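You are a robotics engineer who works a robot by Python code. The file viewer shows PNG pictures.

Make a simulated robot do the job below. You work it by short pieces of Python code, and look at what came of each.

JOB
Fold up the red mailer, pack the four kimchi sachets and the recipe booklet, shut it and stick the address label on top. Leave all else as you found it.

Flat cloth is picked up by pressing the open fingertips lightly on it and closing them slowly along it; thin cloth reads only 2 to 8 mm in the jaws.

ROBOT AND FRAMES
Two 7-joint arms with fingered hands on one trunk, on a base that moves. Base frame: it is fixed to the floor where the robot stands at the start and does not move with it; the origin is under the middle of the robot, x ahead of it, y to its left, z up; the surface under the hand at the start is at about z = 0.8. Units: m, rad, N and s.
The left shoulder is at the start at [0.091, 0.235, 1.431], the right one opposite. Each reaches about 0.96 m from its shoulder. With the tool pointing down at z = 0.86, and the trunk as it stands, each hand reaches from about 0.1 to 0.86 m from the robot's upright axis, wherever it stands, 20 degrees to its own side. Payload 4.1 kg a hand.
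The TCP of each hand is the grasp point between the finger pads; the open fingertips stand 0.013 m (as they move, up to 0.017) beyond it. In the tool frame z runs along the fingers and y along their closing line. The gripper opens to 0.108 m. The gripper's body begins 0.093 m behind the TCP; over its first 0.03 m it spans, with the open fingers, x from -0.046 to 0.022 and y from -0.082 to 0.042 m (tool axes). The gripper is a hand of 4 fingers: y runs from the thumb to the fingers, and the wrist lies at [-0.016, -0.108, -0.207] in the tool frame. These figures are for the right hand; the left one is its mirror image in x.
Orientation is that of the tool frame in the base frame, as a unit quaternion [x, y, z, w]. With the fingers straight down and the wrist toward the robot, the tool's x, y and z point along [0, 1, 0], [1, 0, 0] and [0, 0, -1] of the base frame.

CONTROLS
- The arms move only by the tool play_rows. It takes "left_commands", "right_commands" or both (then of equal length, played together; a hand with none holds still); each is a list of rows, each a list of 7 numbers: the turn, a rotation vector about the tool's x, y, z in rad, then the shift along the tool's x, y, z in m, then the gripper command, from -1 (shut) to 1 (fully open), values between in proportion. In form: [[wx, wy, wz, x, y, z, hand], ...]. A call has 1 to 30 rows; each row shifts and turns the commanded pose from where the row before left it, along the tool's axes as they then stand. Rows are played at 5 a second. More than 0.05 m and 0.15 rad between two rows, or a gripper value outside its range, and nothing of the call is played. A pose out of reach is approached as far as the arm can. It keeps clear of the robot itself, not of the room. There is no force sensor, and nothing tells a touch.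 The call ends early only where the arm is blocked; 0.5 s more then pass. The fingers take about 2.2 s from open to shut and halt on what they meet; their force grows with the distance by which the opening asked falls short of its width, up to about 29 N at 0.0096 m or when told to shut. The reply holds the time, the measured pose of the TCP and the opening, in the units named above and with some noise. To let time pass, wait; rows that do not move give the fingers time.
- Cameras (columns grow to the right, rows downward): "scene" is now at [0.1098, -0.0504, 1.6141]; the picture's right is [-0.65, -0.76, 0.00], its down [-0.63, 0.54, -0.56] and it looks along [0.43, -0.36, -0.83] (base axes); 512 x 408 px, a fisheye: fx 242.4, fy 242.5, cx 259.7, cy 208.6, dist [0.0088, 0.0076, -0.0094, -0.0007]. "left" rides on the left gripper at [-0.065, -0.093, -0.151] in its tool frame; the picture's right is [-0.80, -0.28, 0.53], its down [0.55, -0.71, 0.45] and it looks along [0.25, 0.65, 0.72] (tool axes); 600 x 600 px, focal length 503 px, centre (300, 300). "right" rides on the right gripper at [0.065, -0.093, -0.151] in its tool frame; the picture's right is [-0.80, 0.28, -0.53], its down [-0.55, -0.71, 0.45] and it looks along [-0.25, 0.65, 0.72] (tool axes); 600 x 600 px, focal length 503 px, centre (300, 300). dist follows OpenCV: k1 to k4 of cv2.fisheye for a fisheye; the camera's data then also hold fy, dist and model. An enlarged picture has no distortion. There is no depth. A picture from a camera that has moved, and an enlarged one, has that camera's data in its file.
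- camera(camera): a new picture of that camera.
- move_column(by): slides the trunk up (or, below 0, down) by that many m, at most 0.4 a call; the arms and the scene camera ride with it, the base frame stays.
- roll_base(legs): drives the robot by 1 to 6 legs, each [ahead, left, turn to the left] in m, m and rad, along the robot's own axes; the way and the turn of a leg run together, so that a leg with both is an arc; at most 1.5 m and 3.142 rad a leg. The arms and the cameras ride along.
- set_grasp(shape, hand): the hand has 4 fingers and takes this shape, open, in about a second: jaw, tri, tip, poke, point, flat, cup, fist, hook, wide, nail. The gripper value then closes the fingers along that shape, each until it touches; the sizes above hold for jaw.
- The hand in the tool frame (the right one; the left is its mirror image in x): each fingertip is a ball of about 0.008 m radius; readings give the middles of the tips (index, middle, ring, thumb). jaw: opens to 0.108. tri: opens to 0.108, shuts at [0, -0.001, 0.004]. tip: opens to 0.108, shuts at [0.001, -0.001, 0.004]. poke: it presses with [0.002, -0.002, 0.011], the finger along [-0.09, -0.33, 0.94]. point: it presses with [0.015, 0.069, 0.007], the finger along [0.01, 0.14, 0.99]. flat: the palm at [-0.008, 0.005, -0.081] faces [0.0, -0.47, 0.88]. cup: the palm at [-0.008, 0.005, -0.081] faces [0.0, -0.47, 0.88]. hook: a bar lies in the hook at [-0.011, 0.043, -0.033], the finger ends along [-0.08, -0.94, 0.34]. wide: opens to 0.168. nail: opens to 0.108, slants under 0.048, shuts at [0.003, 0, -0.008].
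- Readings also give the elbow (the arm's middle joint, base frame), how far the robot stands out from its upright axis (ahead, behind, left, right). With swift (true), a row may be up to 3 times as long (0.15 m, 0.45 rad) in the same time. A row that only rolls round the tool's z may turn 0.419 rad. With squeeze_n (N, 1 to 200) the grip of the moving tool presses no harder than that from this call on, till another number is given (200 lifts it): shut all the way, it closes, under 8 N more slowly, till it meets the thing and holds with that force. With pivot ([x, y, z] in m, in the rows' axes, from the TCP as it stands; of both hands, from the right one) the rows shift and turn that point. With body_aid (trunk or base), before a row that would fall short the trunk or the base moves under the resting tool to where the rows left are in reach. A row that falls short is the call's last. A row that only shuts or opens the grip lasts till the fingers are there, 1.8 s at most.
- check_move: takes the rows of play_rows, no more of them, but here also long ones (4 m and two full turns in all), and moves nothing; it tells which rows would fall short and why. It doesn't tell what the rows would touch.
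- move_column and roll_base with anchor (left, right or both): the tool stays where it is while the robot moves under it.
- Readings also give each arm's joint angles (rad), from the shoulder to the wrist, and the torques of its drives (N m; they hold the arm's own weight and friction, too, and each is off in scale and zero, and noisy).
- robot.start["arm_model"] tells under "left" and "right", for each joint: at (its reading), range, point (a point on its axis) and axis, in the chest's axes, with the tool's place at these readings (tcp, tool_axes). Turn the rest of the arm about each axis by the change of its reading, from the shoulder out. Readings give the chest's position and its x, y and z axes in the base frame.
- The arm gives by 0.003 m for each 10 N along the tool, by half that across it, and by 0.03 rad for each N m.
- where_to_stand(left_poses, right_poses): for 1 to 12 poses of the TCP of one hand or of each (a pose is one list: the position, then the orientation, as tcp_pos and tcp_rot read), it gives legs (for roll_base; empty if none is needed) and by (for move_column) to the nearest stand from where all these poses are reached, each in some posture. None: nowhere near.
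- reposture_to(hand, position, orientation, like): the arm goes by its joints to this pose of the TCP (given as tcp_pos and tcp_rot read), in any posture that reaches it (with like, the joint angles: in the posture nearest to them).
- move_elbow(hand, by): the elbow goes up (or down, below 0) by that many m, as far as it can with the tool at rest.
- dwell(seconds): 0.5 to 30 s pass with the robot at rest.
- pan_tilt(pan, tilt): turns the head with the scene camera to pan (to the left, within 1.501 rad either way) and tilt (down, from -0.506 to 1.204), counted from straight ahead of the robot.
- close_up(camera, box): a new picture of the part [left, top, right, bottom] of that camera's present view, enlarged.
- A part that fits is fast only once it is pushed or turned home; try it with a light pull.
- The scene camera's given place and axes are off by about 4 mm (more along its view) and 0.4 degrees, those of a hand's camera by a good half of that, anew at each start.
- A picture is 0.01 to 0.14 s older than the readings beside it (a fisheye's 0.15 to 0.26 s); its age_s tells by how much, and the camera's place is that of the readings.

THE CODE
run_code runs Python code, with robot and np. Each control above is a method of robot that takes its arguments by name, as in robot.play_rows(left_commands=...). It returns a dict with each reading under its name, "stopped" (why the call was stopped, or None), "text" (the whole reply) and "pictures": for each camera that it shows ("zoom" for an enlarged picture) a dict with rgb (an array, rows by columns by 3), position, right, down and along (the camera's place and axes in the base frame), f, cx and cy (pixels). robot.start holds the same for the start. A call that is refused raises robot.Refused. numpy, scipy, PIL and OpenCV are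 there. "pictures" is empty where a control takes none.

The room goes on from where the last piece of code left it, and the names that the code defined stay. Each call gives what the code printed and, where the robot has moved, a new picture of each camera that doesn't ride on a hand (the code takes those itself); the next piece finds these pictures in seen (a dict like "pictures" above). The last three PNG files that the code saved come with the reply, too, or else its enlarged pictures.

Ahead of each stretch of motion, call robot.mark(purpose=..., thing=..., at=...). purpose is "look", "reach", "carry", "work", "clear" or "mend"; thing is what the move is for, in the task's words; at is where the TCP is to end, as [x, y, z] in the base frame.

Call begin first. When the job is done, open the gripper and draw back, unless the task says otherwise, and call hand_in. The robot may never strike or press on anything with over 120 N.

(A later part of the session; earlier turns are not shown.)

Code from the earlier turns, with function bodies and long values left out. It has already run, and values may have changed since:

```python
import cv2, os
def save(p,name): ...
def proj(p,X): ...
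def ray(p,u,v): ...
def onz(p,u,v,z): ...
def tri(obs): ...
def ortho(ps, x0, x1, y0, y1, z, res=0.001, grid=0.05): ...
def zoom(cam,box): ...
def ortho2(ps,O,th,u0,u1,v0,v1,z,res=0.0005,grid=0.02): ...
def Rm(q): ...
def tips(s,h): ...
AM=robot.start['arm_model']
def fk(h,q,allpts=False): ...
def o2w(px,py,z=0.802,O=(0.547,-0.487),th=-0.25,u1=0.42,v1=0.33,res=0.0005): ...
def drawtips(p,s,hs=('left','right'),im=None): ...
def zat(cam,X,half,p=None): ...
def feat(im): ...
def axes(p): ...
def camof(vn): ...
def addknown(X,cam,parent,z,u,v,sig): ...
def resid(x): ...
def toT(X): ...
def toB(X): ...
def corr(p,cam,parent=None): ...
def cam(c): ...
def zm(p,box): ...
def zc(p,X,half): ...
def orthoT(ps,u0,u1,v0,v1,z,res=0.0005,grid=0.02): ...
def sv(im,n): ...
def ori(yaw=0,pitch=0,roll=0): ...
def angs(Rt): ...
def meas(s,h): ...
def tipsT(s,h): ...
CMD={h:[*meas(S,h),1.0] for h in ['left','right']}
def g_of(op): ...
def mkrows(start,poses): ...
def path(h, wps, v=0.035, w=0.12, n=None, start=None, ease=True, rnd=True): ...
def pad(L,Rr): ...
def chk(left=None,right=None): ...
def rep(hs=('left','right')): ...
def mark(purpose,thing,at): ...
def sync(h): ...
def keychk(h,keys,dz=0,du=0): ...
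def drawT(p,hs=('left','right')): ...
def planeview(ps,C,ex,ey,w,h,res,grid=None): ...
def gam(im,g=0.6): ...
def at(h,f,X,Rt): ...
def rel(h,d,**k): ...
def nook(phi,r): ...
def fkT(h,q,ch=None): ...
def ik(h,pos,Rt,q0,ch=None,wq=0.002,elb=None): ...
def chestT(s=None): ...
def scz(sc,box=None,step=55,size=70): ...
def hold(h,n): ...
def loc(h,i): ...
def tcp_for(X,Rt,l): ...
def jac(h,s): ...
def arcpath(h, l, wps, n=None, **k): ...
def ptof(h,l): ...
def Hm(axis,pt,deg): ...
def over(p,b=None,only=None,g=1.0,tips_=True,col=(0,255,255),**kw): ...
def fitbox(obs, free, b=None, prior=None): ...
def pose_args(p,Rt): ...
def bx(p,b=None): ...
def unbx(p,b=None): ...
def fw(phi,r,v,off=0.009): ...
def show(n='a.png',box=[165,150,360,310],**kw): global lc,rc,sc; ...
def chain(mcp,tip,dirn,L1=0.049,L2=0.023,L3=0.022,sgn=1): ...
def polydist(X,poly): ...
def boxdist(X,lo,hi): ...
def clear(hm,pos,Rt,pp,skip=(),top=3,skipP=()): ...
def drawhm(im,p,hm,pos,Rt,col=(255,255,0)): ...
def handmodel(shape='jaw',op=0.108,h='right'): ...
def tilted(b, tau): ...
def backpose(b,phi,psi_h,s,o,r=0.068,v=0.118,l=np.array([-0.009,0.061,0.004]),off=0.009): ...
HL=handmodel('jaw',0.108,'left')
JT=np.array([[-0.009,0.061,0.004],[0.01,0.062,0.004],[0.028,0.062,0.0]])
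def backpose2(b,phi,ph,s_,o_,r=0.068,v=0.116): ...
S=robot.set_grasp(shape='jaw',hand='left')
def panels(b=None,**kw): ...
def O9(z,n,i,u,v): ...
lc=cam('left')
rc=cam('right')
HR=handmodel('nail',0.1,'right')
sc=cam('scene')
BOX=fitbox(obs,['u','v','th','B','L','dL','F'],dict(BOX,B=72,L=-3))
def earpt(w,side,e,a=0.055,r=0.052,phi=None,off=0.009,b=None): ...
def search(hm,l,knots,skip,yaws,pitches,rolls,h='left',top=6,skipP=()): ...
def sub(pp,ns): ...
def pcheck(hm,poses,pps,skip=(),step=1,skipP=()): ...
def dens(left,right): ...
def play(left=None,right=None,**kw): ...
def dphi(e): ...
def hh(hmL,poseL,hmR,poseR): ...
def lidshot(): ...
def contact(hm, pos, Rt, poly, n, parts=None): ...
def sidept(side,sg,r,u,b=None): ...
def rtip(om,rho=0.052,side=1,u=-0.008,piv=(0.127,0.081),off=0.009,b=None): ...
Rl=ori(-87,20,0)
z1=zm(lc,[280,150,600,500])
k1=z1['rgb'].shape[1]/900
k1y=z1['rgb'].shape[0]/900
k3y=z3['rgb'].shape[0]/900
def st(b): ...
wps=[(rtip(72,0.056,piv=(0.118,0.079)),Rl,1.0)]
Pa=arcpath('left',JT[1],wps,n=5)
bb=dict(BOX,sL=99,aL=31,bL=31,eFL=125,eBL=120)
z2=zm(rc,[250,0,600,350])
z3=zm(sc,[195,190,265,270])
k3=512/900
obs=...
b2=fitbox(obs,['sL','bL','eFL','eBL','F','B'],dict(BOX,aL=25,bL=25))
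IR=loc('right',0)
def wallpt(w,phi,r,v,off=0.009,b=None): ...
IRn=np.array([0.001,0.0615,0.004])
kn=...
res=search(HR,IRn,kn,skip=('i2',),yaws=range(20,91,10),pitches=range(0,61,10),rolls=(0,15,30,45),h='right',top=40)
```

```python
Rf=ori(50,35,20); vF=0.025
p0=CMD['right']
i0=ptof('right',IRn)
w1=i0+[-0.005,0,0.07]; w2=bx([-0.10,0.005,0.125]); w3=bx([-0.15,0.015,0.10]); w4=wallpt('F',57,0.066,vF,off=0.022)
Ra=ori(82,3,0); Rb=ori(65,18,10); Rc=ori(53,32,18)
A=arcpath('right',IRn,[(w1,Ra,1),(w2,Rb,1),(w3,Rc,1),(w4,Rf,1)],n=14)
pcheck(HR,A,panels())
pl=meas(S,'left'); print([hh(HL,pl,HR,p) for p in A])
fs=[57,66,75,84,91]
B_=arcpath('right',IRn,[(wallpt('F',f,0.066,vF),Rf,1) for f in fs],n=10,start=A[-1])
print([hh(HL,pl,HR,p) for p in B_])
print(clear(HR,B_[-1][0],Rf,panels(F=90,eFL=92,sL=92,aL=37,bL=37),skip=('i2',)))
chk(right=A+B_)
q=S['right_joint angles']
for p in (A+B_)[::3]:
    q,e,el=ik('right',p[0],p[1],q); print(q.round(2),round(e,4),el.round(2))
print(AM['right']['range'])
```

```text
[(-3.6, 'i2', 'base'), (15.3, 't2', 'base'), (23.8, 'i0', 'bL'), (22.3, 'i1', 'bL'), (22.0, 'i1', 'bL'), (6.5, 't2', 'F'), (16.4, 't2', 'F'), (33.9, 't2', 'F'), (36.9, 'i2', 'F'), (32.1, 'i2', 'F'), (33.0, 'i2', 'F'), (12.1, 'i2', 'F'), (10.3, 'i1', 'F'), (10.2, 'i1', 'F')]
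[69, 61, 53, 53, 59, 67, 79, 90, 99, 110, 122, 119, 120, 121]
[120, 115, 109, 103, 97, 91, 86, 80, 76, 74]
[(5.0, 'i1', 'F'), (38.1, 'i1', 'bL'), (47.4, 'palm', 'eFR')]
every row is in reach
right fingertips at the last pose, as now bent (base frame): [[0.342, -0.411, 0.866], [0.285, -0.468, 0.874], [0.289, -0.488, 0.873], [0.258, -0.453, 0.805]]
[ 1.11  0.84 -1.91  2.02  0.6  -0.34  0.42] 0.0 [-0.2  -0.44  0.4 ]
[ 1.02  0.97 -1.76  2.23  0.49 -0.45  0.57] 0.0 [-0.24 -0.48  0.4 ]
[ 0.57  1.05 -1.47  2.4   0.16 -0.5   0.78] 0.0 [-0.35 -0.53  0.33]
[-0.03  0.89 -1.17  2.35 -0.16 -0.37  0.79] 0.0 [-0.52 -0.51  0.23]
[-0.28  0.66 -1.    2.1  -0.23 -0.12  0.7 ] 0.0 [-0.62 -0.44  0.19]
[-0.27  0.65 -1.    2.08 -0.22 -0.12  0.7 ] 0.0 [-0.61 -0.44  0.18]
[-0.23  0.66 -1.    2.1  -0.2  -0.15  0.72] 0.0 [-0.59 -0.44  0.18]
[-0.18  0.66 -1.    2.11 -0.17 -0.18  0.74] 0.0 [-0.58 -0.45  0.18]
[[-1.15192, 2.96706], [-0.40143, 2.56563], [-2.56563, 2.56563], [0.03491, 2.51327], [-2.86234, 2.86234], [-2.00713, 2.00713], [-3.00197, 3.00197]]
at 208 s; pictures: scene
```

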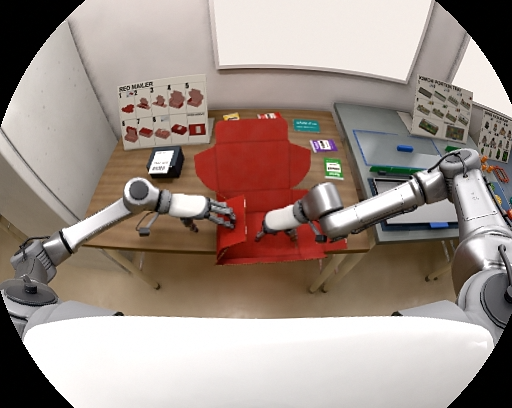

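```python
w1=i0+[-0.005,-0.003,0.08]; w2=bx([-0.09,0.0,0.135]); w3=bx([-0.15,0.015,0.11])
A=arcpath('right',IRn,[(w1,Ra,1),(w2,Rb,1),(w3,Rc,1),(w4,Rf,1)],n=14)
pcheck(HR,A,panels())
mark('reach','mailer front wall',A[-1][0])
play(right=A); rep(['left'])
show('a.png')
```

```text
[(-3.2, 'i2', 'base'), (16.9, 't2', 'base'), (25.0, 'i0', 'bL'), (23.9, 'i1', 'bL'), (24.8, 'i2', 'bL'), (18.8, 't2', 'F'), (21.0, 't2', 'F'), (31.7, 't2', 'F'), (44.1, 'i2', 'bL'), (40.5, 'i2', 'F'), (34.9, 'i2', 'F'), (11.7, 'i2', 'F'), (10.1, 'i1', 'F'), (10.2, 'i1', 'F')]
right tcp [-301.1   -7.2   16.9] err [-0.  -0.6  2.9] ang [50.6 35.2 20.2] rerr 0.010 open 0.1017 nail
   tips [[-259.5, 25.3, 47.4], [-305.4, -46.6, 50.6], [-295.2, -65.2, 49.3], [-336.8, -40.8, -20.2]]
   q [-0.284, 0.656, -1.004, 2.056, -0.365, -0.077, 0.84] elbow [-0.61 -0.45  0.19]
   tau [-0.1, 3.97, -0.09, 9.98, -0.72, 0.93, 0.07]
t 211.2 chest [-0.591  0.005  0.493]
left tcp [-147.3  135.2   88. ] err [ 0.5 -0.6  0.6] ang [-86.9  20.5   0.1] rerr 0.009 open 0.1044 jaw
   tips [[-152.2, 76.8, 105.2], [-133.7, 76.7, 105.7], [-117.6, 78.4, 109.7], [-143.3, 191.8, 64.2]]
   q [0.391, 0.986, -0.867, 1.777, -1.18, 0.757, 1.805] elbow [-0.38  0.54  0.3 ]
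   tau [13.89, 10.78, 8.49, 4.08, 0.73, 0.06, -0.06]
t 211.2 chest [-0.591  0.005  0.493]
at 212 s; pictures: scene, a.png
```

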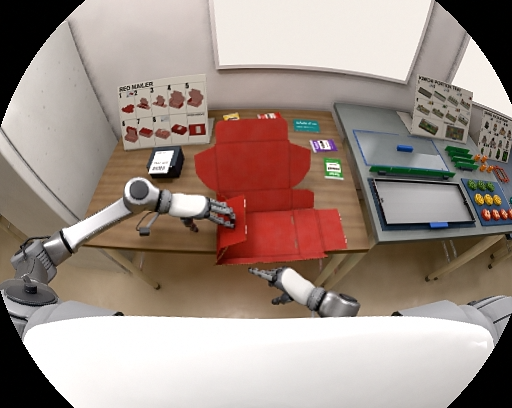

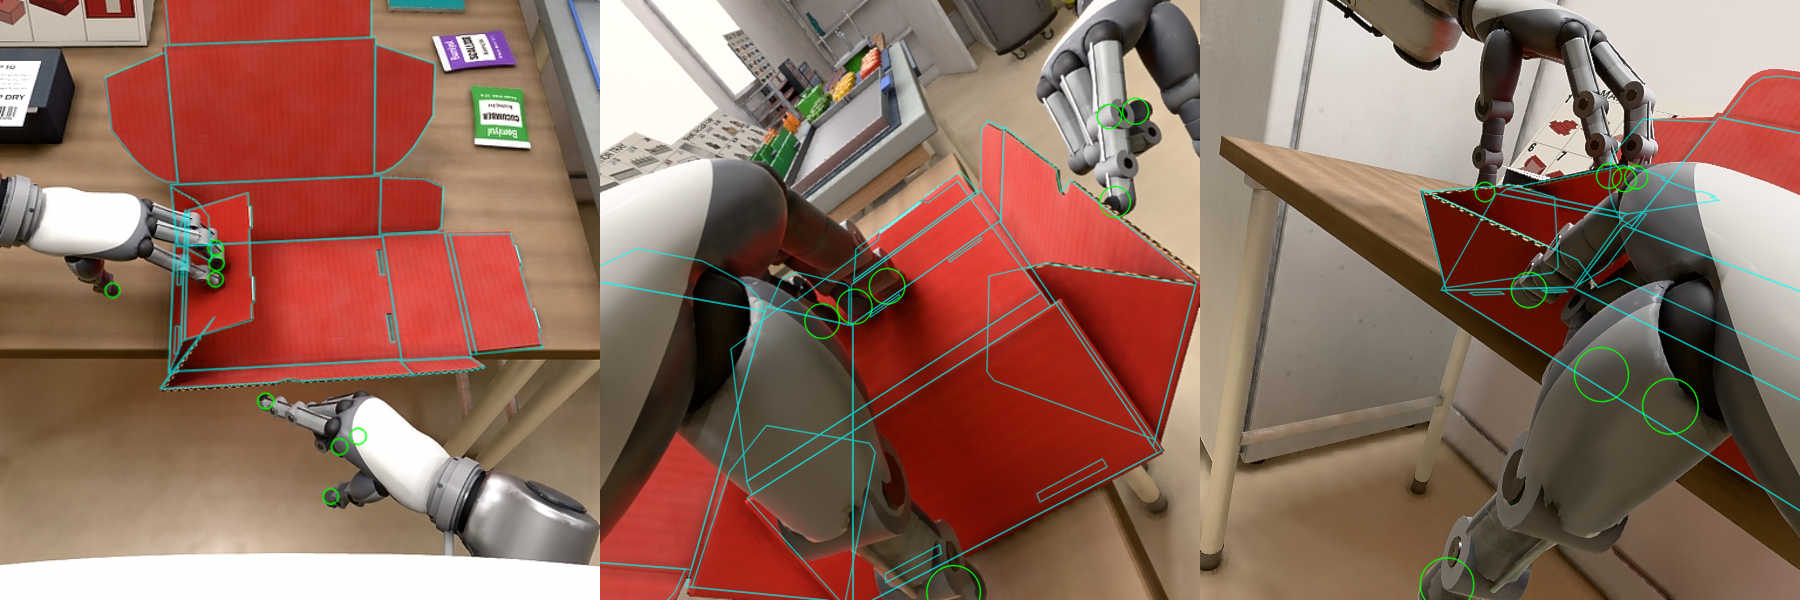

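```python
IRn=loc('right',0); print(IRn)
B_=arcpath('right',IRn,[(wallpt('F',f,0.066,vF),Rf,1) for f in (57,66,77)],n=7)
t0=ptof('left',JT[1])
Lp=hold('left',3)+arcpath('left',JT[1],[(bx([-0.008,0.071,0.1045]),Rl,1)],n=4)
mark('work','mailer front wall',B_[-1][0])
play(left=Lp,right=B_)
show('a.png',F=77,sL=100,aL=30,bL=30,eFL=130)
sv(zm(sc,[185,190,265,270])['rgb'],'b.png')
```

```text
[-0.0003  0.0609  0.0031]
left tcp [-147.2  139.5   88.1] err [0.8 0.2 1. ] ang [-86.9  20.5   0.1] rerr 0.009 open 0.1049 jaw
   tips [[-152.0, 81.1, 105.3], [-133.6, 81.0, 105.8], [-117.5, 82.7, 109.8], [-143.1, 196.1, 64.3]]
   q [0.384, 0.991, -0.862, 1.777, -1.173, 0.761, 1.794] elbow [-0.38  0.54  0.3 ]
   tau [13.48, 10.9, 8.13, 4.54, 0.72, 0.2, -0.09]
right tcp [-271.4   -3.6   33.9] err [-0.6 -0.3  1. ] ang [50.5 35.  20.2] rerr 0.009 open 0.1016 nail
   tips [[-229.6, 29.0, 64.2], [-275.6, -42.9, 67.7], [-265.5, -61.5, 66.4], [-307.2, -37.2, -3.1]]
   q [-0.19, 0.677, -1.023, 2.091, -0.323, -0.148, 0.88] elbow [-0.58 -0.45  0.18]
   tau [2.04, 3.49, 2.26, 11.25, -1.05, 1.31, 0.1]
t 213.5 chest [-0.59   0.005  0.493]
at 215 s; pictures: scene, a.png, b.png
```

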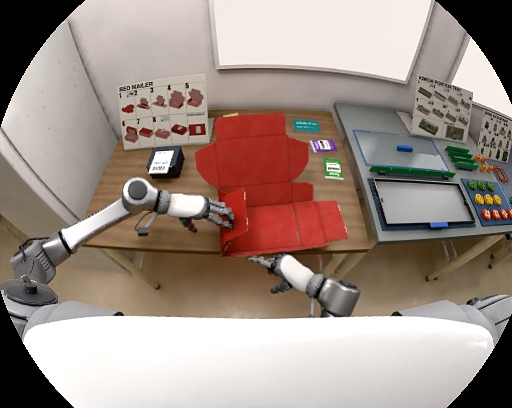

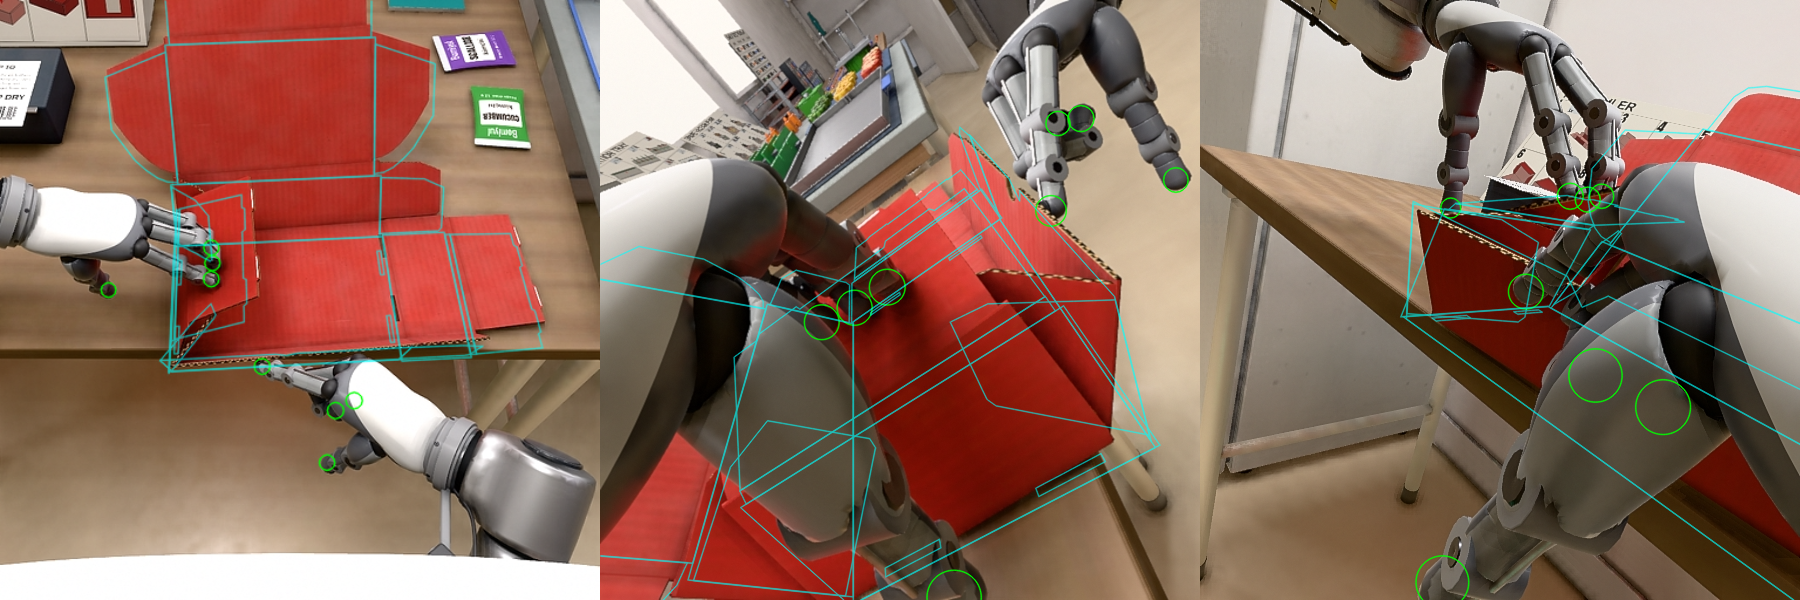

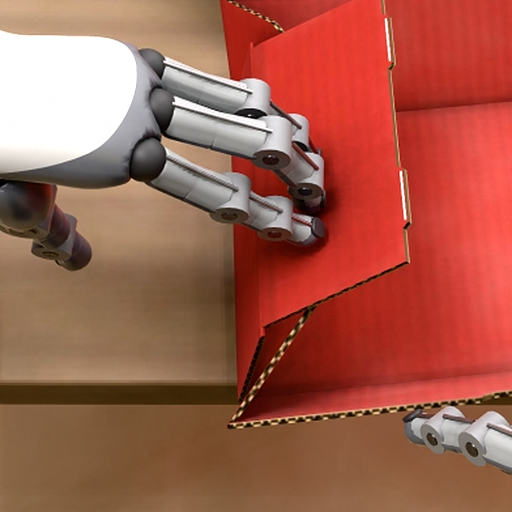

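```python
z3=zm(sc,[195,180,275,270]); z4=zm(sc,[270,170,360,260]); z1=zm(lc,[280,150,600,470])
bb=dict(BOX,u=-0.100,v=0.004,th=5.2,F=61)
sv(np.hstack([cv2.resize(over(z3,bb),(900,900)),cv2.resize(over(z4,bb),(900,900))]),'a.png')
sv(np.hstack([cv2.resize(z3['rgb'],(900,900)),cv2.resize(z4['rgb'],(900,900))]),'b.png')
sv(np.hstack([cv2.resize(gam(z1['rgb'],0.6),(900,900)),cv2.resize(over(z1,bb,g=0.6),(900,900))]),'c.png')
```

```text
at 217 s; pictures: a.png, b.png, c.png
```

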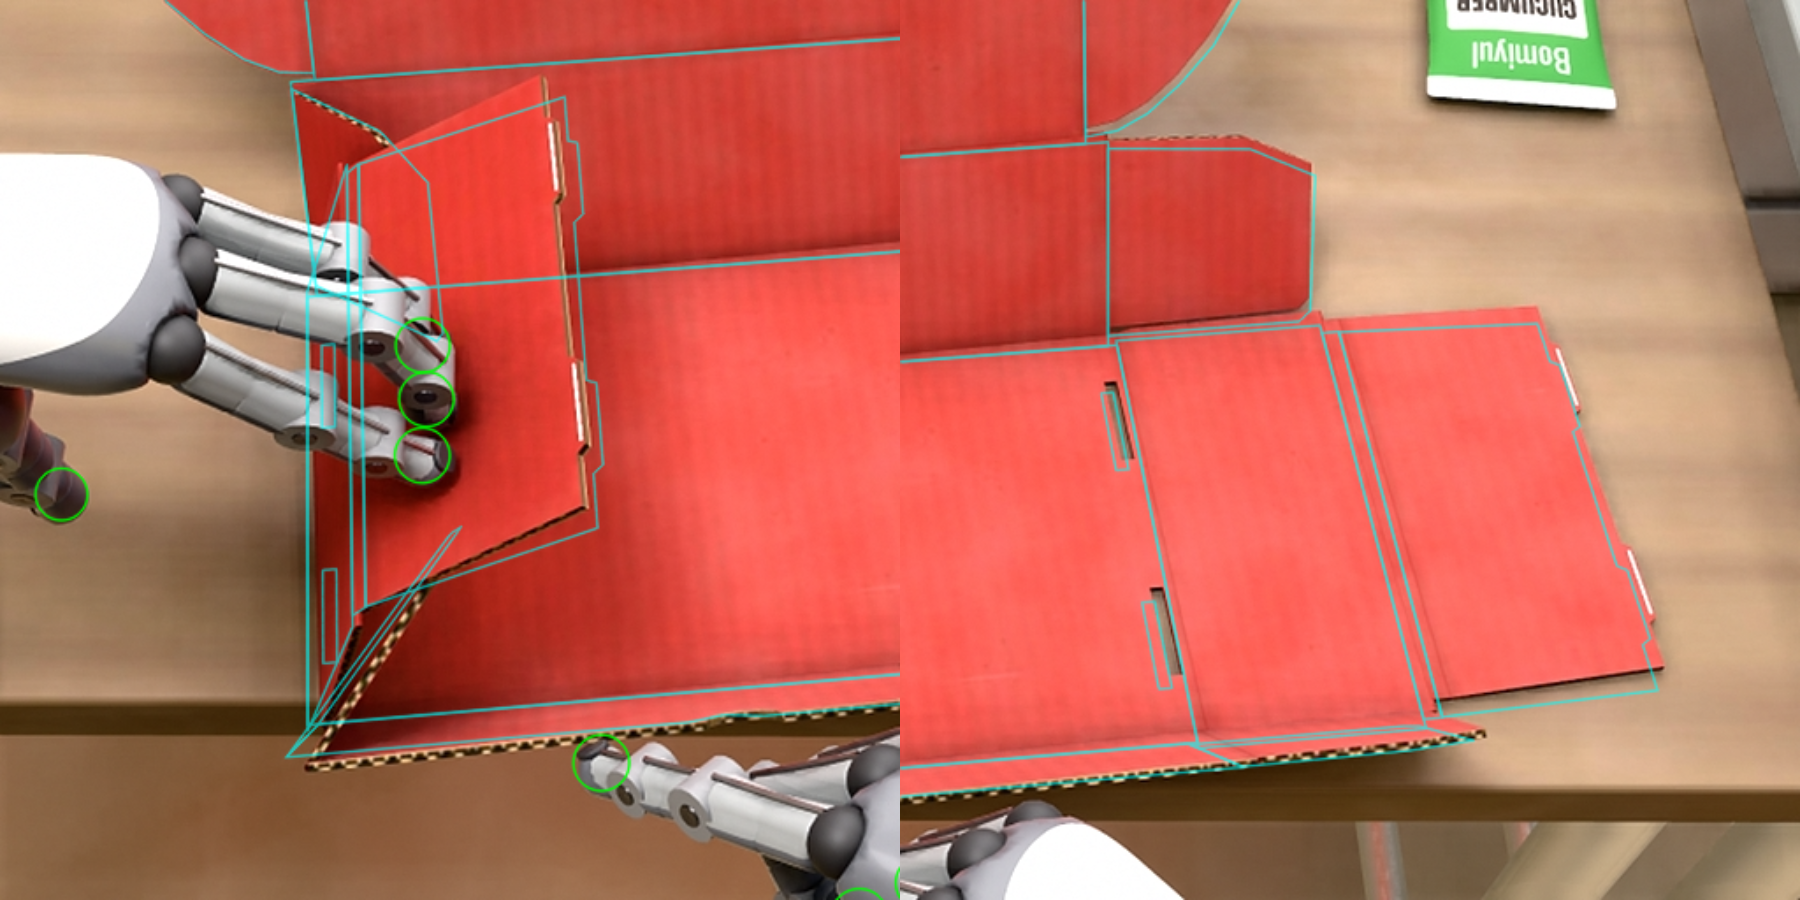

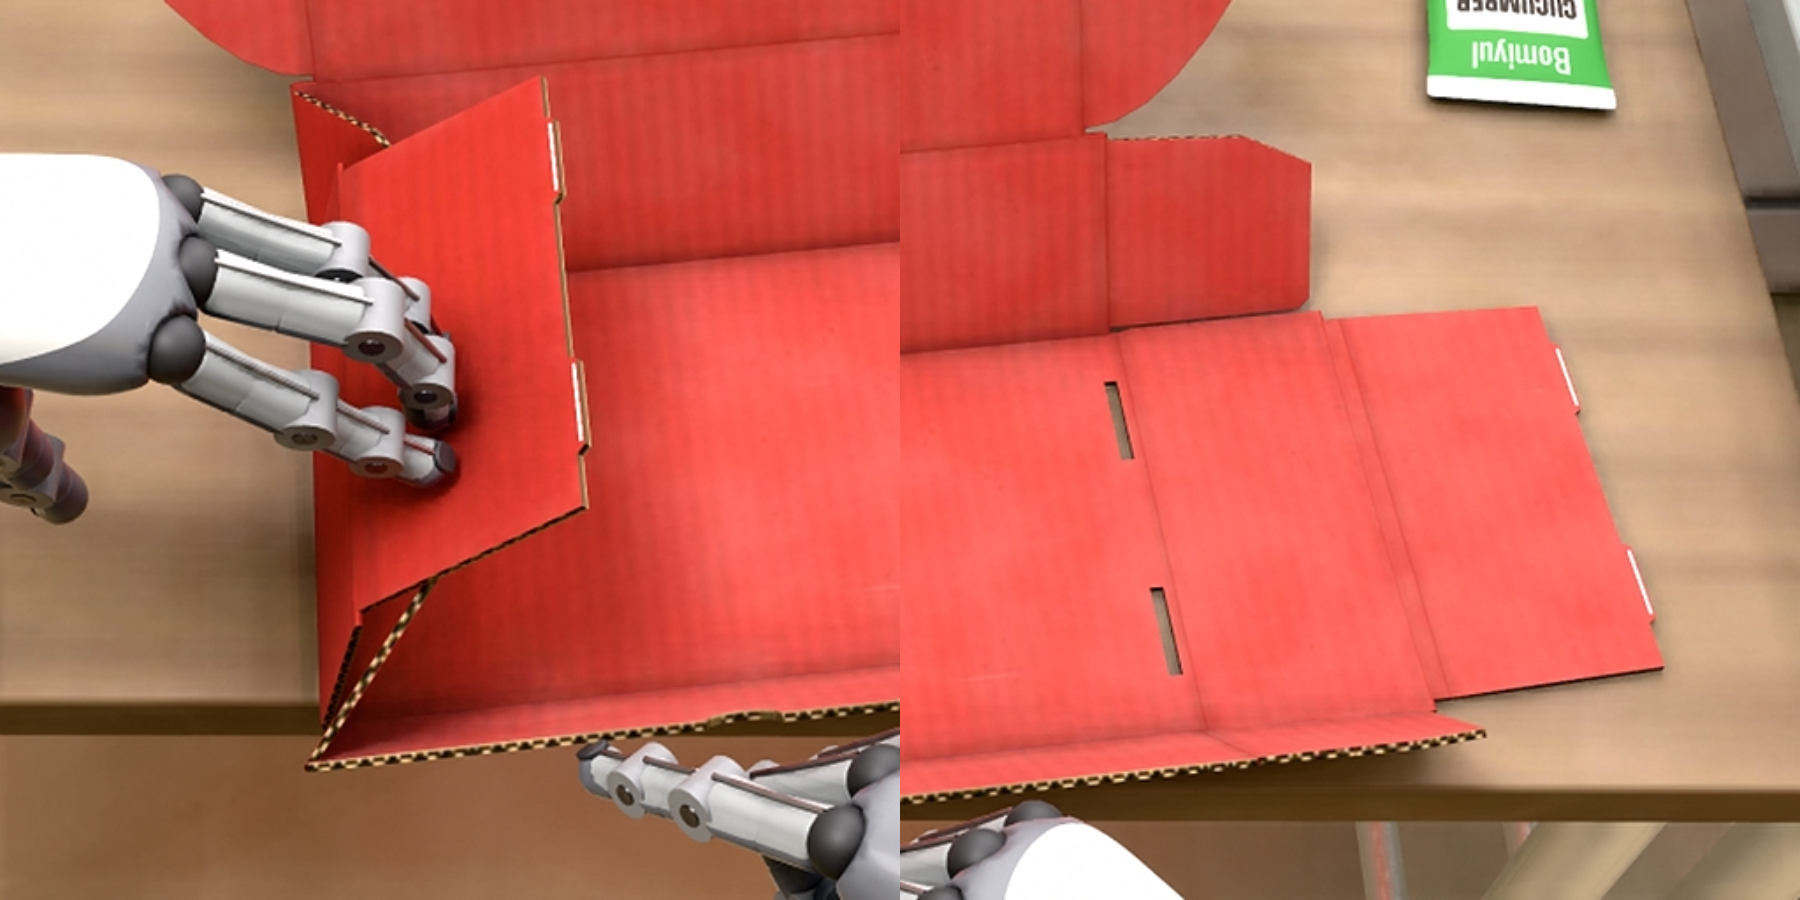

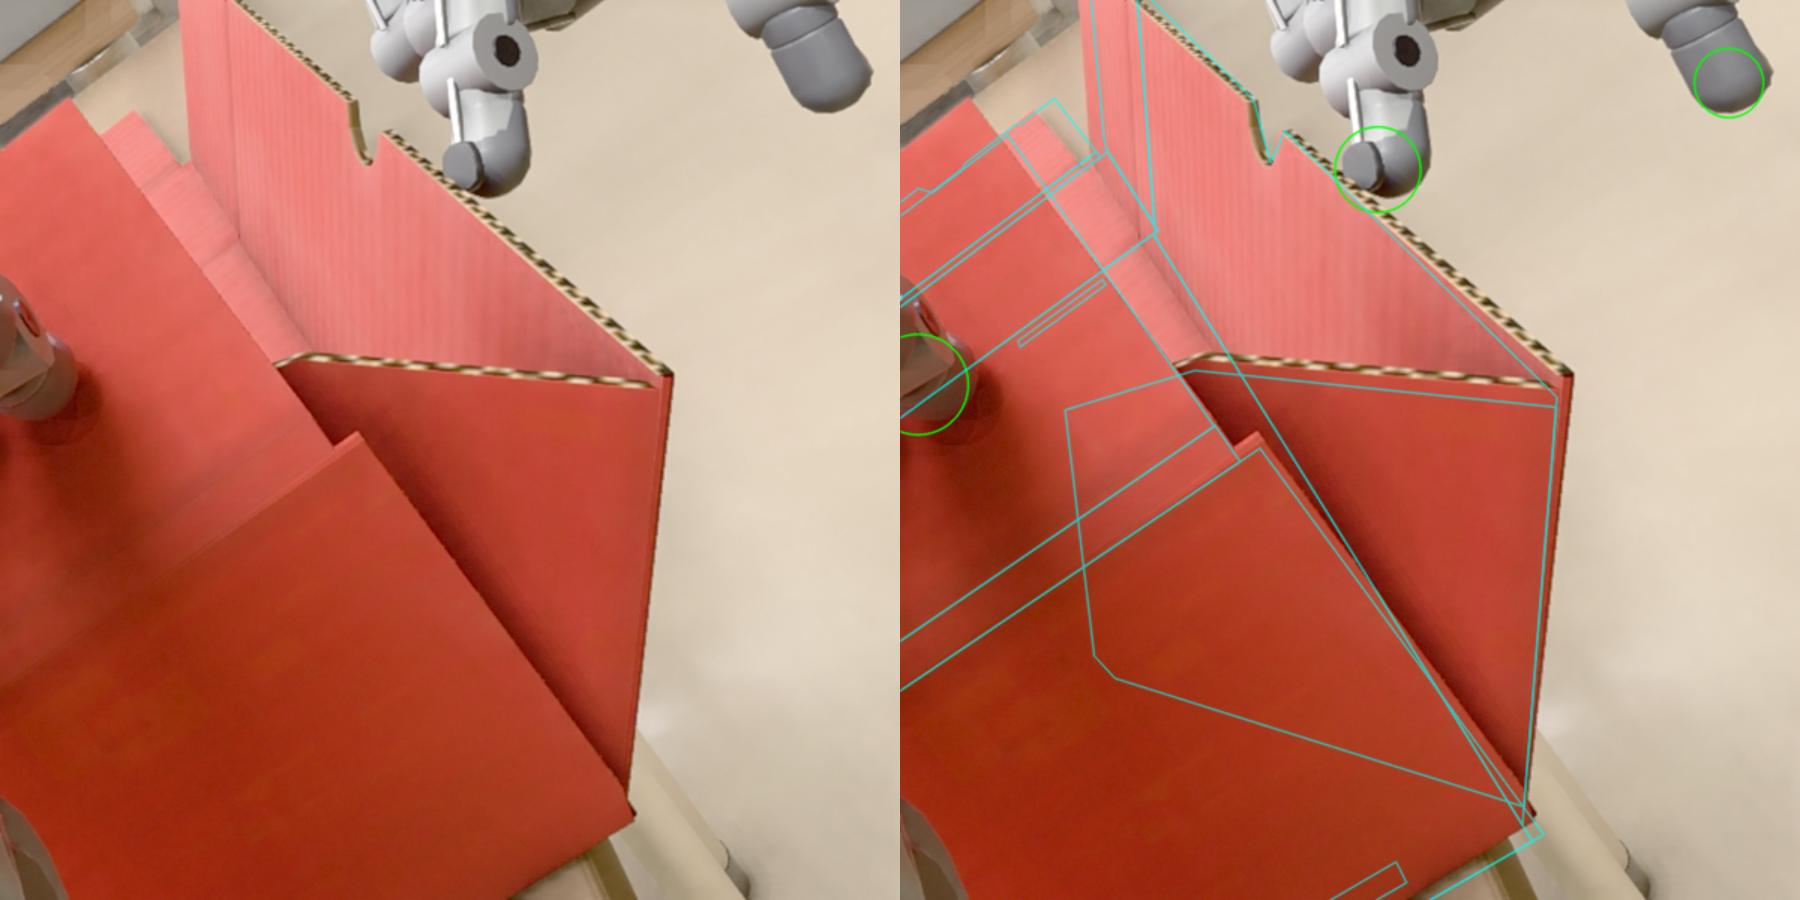

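```python
k3=512/900; k1=600/900
obs=[(z3,'bL',1,587*k3,507*k3),(z3,'bL',10,543*k3,76*k3),(z3,'sL',1,359*k3,623*k3),(z3,'F',1,308*k3,769*k3),(z3,'B',1,292*k3,84*k3),(z3,'eBL',4,372*k3,124*k3),
 (z4,'sR',2,421*k3,311*k3),(z4,'bR',1,763*k3,667*k3),(z4,'bR',10,637*k3,306*k3),(z4,'slotRb',1,205*k3,382*k3),(z4,'slotRf',2,281*k3,674*k3),(z4,'eFR',3,585*k3,735*k3),
 (z1,'sL',0,635*k1,818*k1),(z1,'sL',1,358*k1,432*k1),(z1,'F',1,671*k1,376*k1),(z1,'eFL',4,312*k1,356*k1),(z1,'bL',1,68*k1,99*k1)]
print(z3['rgb'].shape,z4['rgb'].shape,z1['rgb'].shape)
b2=fitbox(obs,['u','v','th','sL','bL','eFL','eBL','F','B'],dict(bb,aL=20,bL=20))
BOX.update(b2)
print([(unbx(t)*1000).round(1) for t in tipsT(S,'left')],[(unbx(t)*1000).round(1) for t in tipsT(S,'right')])
```

```text
(512, 512, 3) (512, 512, 3) (600, 600, 3)
{'u': -0.0977, 'v': 0.0013, 'th': 6.3, 'sL': 106.0, 'bL': 21.2, 'eFL': 127.1, 'eBL': 122.8, 'F': 57.7, 'B': 52.7} res mm [0.7 0.4 0.9 1.  1.5 0.5 0.6 0.6 0.6 0.6 0.3 0.9 0.8 1.1 0.5 1.6 0.7]
[array([-45.2,  85.2, 105.3]), array([-26.9,  83.1, 105.8]), array([-10.7,  83. , 109.8]), array([-23.8, 198.6,  64.3])] [array([-128.1,   41.9,   64.2]), array([-181.7,  -24.5,   67.7]), array([-173.6,  -44. ,   66.4]), array([-212.5,  -15.3,   -3.1])]
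at 217 s; pictures: none, as the robot has not moved
```

```python
Rg=ori(14,-17,0); Xi=bx([-0.028,-0.022,0.0105])
def idx(op): return np.array([0.001*(1-op/0.108),op/2+0.007,0.0035])
for F_ in (57.7,70,80,90):
    pp=panels(F=F_)
    for op in np.arange(0.108,0.03,-0.002):
        hm=handmodel('nail',op,'right'); pos=Xi-Rg@idx(op)
        c_=clear(hm,pos,Rg,sub(pp,['F']),skip=('i2',),top=3)
        c_=[x for x in c_ if x[2]=='F'][0]
        if c_[0]<=0: print(F_,round(op,3),c_); break
print(clear(HR,Xi-Rg@idx(0.108),Rg,panels(),skip=('i2',),top=4))
i0=ptof('right',IRn)
w1=bx([-0.142,0.036,0.085]); w2=bx([-0.125,0.015,0.115]); w3=bx([-0.06,-0.018,0.115]); w4=Xi+[-0.004,0,0.05]
A=arcpath('right',IRn,[(w1,ori(48,32,18),1),(w2,ori(38,18,12),1),(w3,ori(22,-5,3),1),(w4,Rg,1),(Xi+[0,0,0.004],Rg,1)],n=16)
pcheck(HR,A,panels())
pl=meas(S,'left'); print([hh(HL,pl,HR,p) for p in A])
chk(right=A)
q=S['right_joint angles']
for p in A[1::2]:
    q,e,el=ik('right',p[0],p[1],q); print(q.round(2),round(e,4),el.round(2))
```

```text
57.7 0.106 (-0.8, 't1', 'F')
70 0.094 (-0.7, 't1', 'F')
80 0.078 (-1.0, 't1', 'F')
90 0.062 (-0.2, 't0', 'F')
[(-2.3, 't1', 'F'), (3.0, 'i2', 'table'), (21.1, 'i1', 'base'), (35.2, 'palm', 'bL')]
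[(1.5, 'i2', 'F'), (12.4, 'i2', 'F'), (20.1, 'i2', 'F'), (26.3, 'i2', 'F'), (34.8, 'i2', 'F'), (37.4, 'i2', 'F'), (38.9, 'i2', 'bL'), (37.9, 'i2', 'bL'), (41.0, 'i2', 'bL'), (45.3, 'i2', 'bL'), (45.3, 'i1', 'bL'), (41.6, 't2', 'F'), (25.3, 't2', 'F'), (8.8, 't2', 'F'), (3.1, 't1', 'F'), (-0.6, 't1', 'F')]
[89, 94, 94, 92, 92, 88, 85, 83, 84, 87, 87, 84, 80, 76, 74, 74]
every row is in reach
right fingertips at the last pose, as now bent (base frame): [[0.42, -0.482, 0.818], [0.374, -0.491, 0.888], [0.373, -0.509, 0.898], [0.305, -0.488, 0.854]]
[-0.2   0.71 -1.04  2.18 -0.34 -0.26  0.89] 0.0 [-0.58 -0.46  0.19]
[-0.12  0.75 -1.11  2.37 -0.3  -0.64  0.88] 0.0 [-0.55 -0.47  0.2 ]
[ 0.01  0.7  -1.15  2.5  -0.21 -1.05  0.87] 0.0 [-0.51 -0.46  0.18]
[-0.15  0.24 -0.82  2.51 -0.05 -1.5   0.36] 0.0005 [-0.56 -0.3   0.12]
[ 0.01  0.13 -0.79  2.45 -0.08 -1.8   0.41] 0.0 [-0.5  -0.26  0.11]
[ 0.1   0.06 -0.75  2.28 -0.07 -1.92  0.47] 0.0 [-0.46 -0.23  0.11]
[ 0.11  0.05 -0.73  2.13 -0.07 -1.87  0.5 ] 0.0 [-0.46 -0.23  0.12]
[ 0.09  0.06 -0.74  2.09 -0.07 -1.8   0.51] 0.0 [-0.47 -0.23  0.11]
at 219 s; pictures: scene
```

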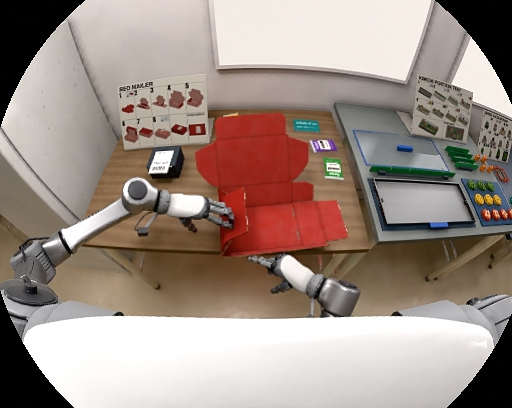

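```python
Rg=ori(18,-15,0); Xi=bx([-0.036,-0.022,0.0105])
w3=bx([-0.065,-0.018,0.108]); w4=Xi+[-0.006,0,0.05]
A=arcpath('right',IRn,[(w1,ori(48,32,18),1),(w2,ori(38,18,12),1),(w3,ori(24,-3,3),1),(w4,Rg,1),(Xi+[0,0,-0.003],Rg,1)],n=16)
pcheck(HR,A,panels())
mark('mend','mailer front wall',A[-1][0])
play(right=A+[A[-1]])
show('a.png')
print([(unbx(t)*1000).round(1) for t in tipsT(S,'right')])
```

```text
[(1.4, 'i2', 'F'), (11.9, 'i2', 'F'), (19.9, 'i2', 'F'), (25.8, 'i2', 'F'), (33.9, 'i2', 'F'), (36.3, 'i2', 'F'), (38.0, 'i2', 'F'), (39.7, 'i2', 'bL'), (42.7, 'i2', 'bL'), (46.7, 'i1', 'bL'), (44.1, 'i0', 'bL'), (38.3, 't2', 'F'), (23.3, 't2', 'F'), (13.3, 't1', 'F'), (2.5, 'i2', 'base'), (-2.5, 'i2', 'base')]
right tcp [-187.4  -41.8   28.9] err [-1.1  0.4  2.6] ang [ 18.6 -14.8   0.1] rerr 0.011 open 0.1055 nail
   tips [[-130.6, -22.3, 10.3], [-176.4, -47.3, 79.5], [-171.1, -65.5, 89.1], [-241.7, -67.3, 42.4]]
   q [1.3, 0.623, -2.121, 2.236, 0.367, -1.154, 2.032] elbow [-0.15 -0.35  0.43]
   tau [17.11, 5.36, 5.79, 5.39, -1.3, -0.12, 0.09]
t 223.2 chest [-0.587  0.005  0.494]
[array([-35.3, -19.9,  10.3]), array([-83.6, -39.7,  79.5]), array([-80.3, -58.4,  89.1]), array([-150.7,  -52.4,   42.4])]
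at 223 s; pictures: scene, a.png
```

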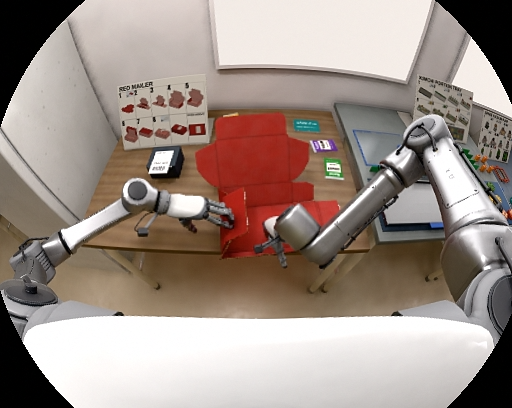

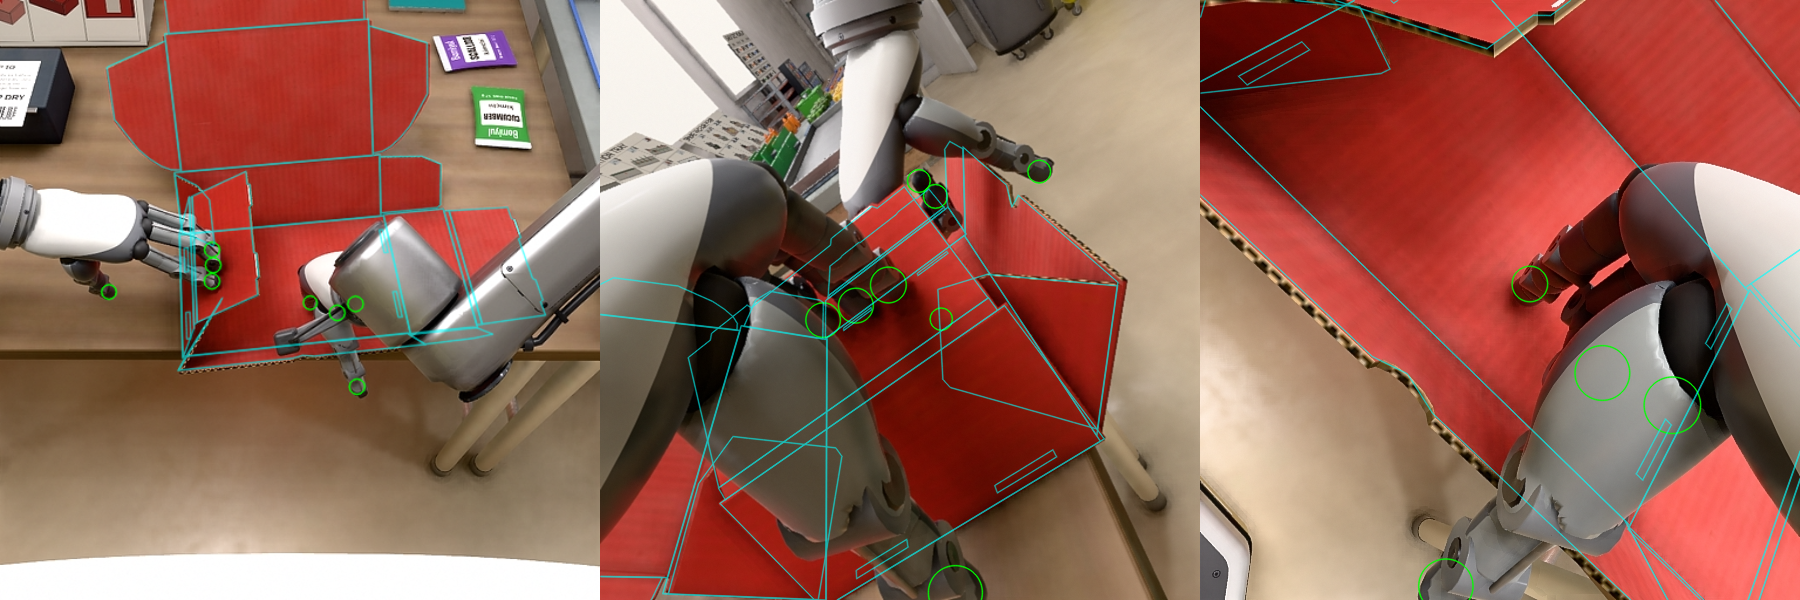

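```python
Xi2=Xi+[0,0,-0.0085]
Pa=[(Xi2-Rg@idx(0.108),Rg,1.0)]*2+[(Xi2-Rg@idx(op),Rg,g_of(op)) for op in np.linspace(0.108,0.070,9)[1:]]
mark('work','mailer front wall',Pa[-1][0])
play(right=Pa+[Pa[-1]]); rep(['left'])
show('a.png',F=78,sL=100,aL=28,bL=28,eFL=130)
print([(unbx(t)*1000).round(1) for t in tipsT(S,'right')])
sv(zm(sc,[195,180,285,270])['rgb'],'b.png')
```

```text
right tcp [-169.   -35.1   21.1] err [-0.3  2.   4.8] ang [ 18.5 -14.3   0.2] rerr 0.015 open 0.0692 nail
   tips [[-139.5, -23.9, 10.0], [-158.4, -40.9, 71.7], [-153.2, -59.1, 81.3], [-207.2, -53.5, 29.6]]
   q [1.309, 0.609, -2.115, 2.18, 0.38, -1.107, 2.018] elbow [-0.15 -0.35  0.43]
   tau [16.41, 5.99, 3.81, 0.83, -0.52, -0.5, 0.12]
t 225.9 chest [-0.588  0.005  0.494]
left tcp [-148.8  139.3   88. ] err [-0.8 -0.   0.9] ang [-86.9  20.4   0. ] rerr 0.007 open 0.1049 jaw
   tips [[-153.6, 80.8, 105.1], [-135.2, 80.7, 105.6], [-119.1, 82.5, 109.6], [-144.7, 195.9, 64.3]]
   q [0.384, 0.995, -0.862, 1.782, -1.175, 0.759, 1.798] elbow [-0.38  0.54  0.29]
   tau [14.75, 9.53, 8.36, 4.97, 0.86, 0.06, -0.02]
t 225.9 chest [-0.588  0.005  0.494]
[array([-44.3, -20.5,  10. ]), array([-65. , -35.3,  71.7]), array([-61.8, -54. ,  81.3]), array([-114.9,  -42.5,   29.6])]
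at 227 s; pictures: scene, a.png, b.png
```

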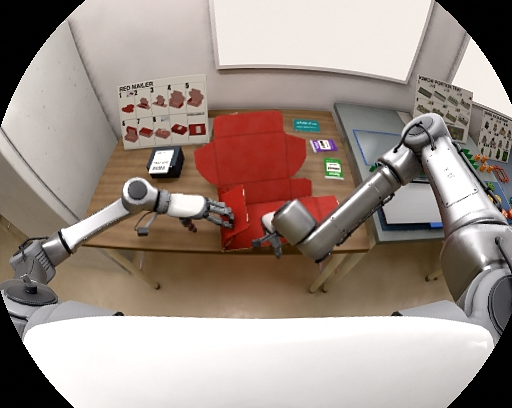

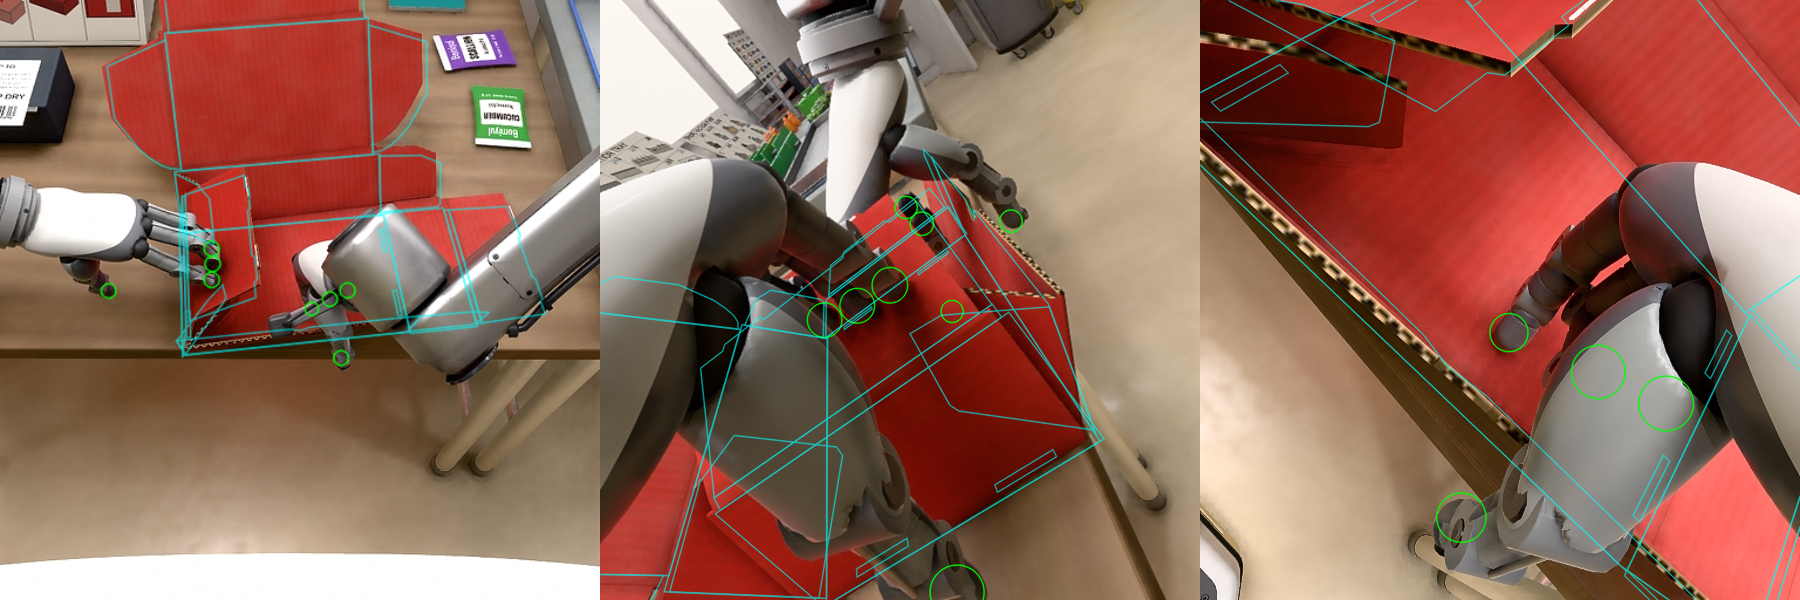

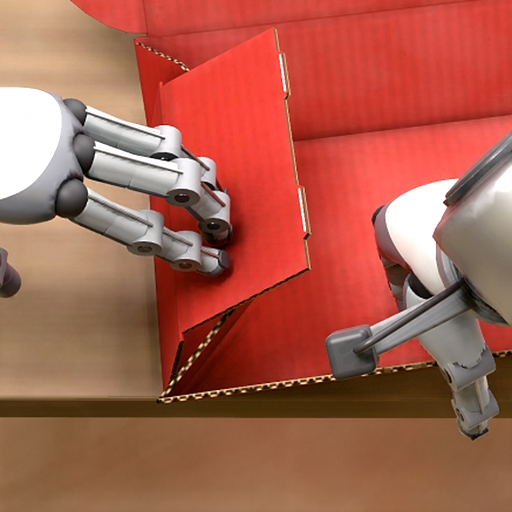

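```python
z3=zm(sc,[195,175,275,265]); z4=zm(sc,[275,160,365,250]); z1=zm(lc,[260,150,580,470])
bb=dict(BOX,u=-0.088,v=0.002,th=8.8,F=69,eFL=138)
sv(np.hstack([cv2.resize(over(z3,bb),(900,900)),cv2.resize(over(z4,bb),(900,900))]),'a.png')
sv(np.hstack([cv2.resize(z3['rgb'],(900,900)),cv2.resize(z4['rgb'],(900,900))]),'b.png')
sv(np.hstack([cv2.resize(gam(z1['rgb'],0.6),(900,900)),cv2.resize(gam(rc['rgb'],0.7),(900,900))]),'c.png')
```

```text
at 228 s; pictures: a.png, b.png, c.png
```

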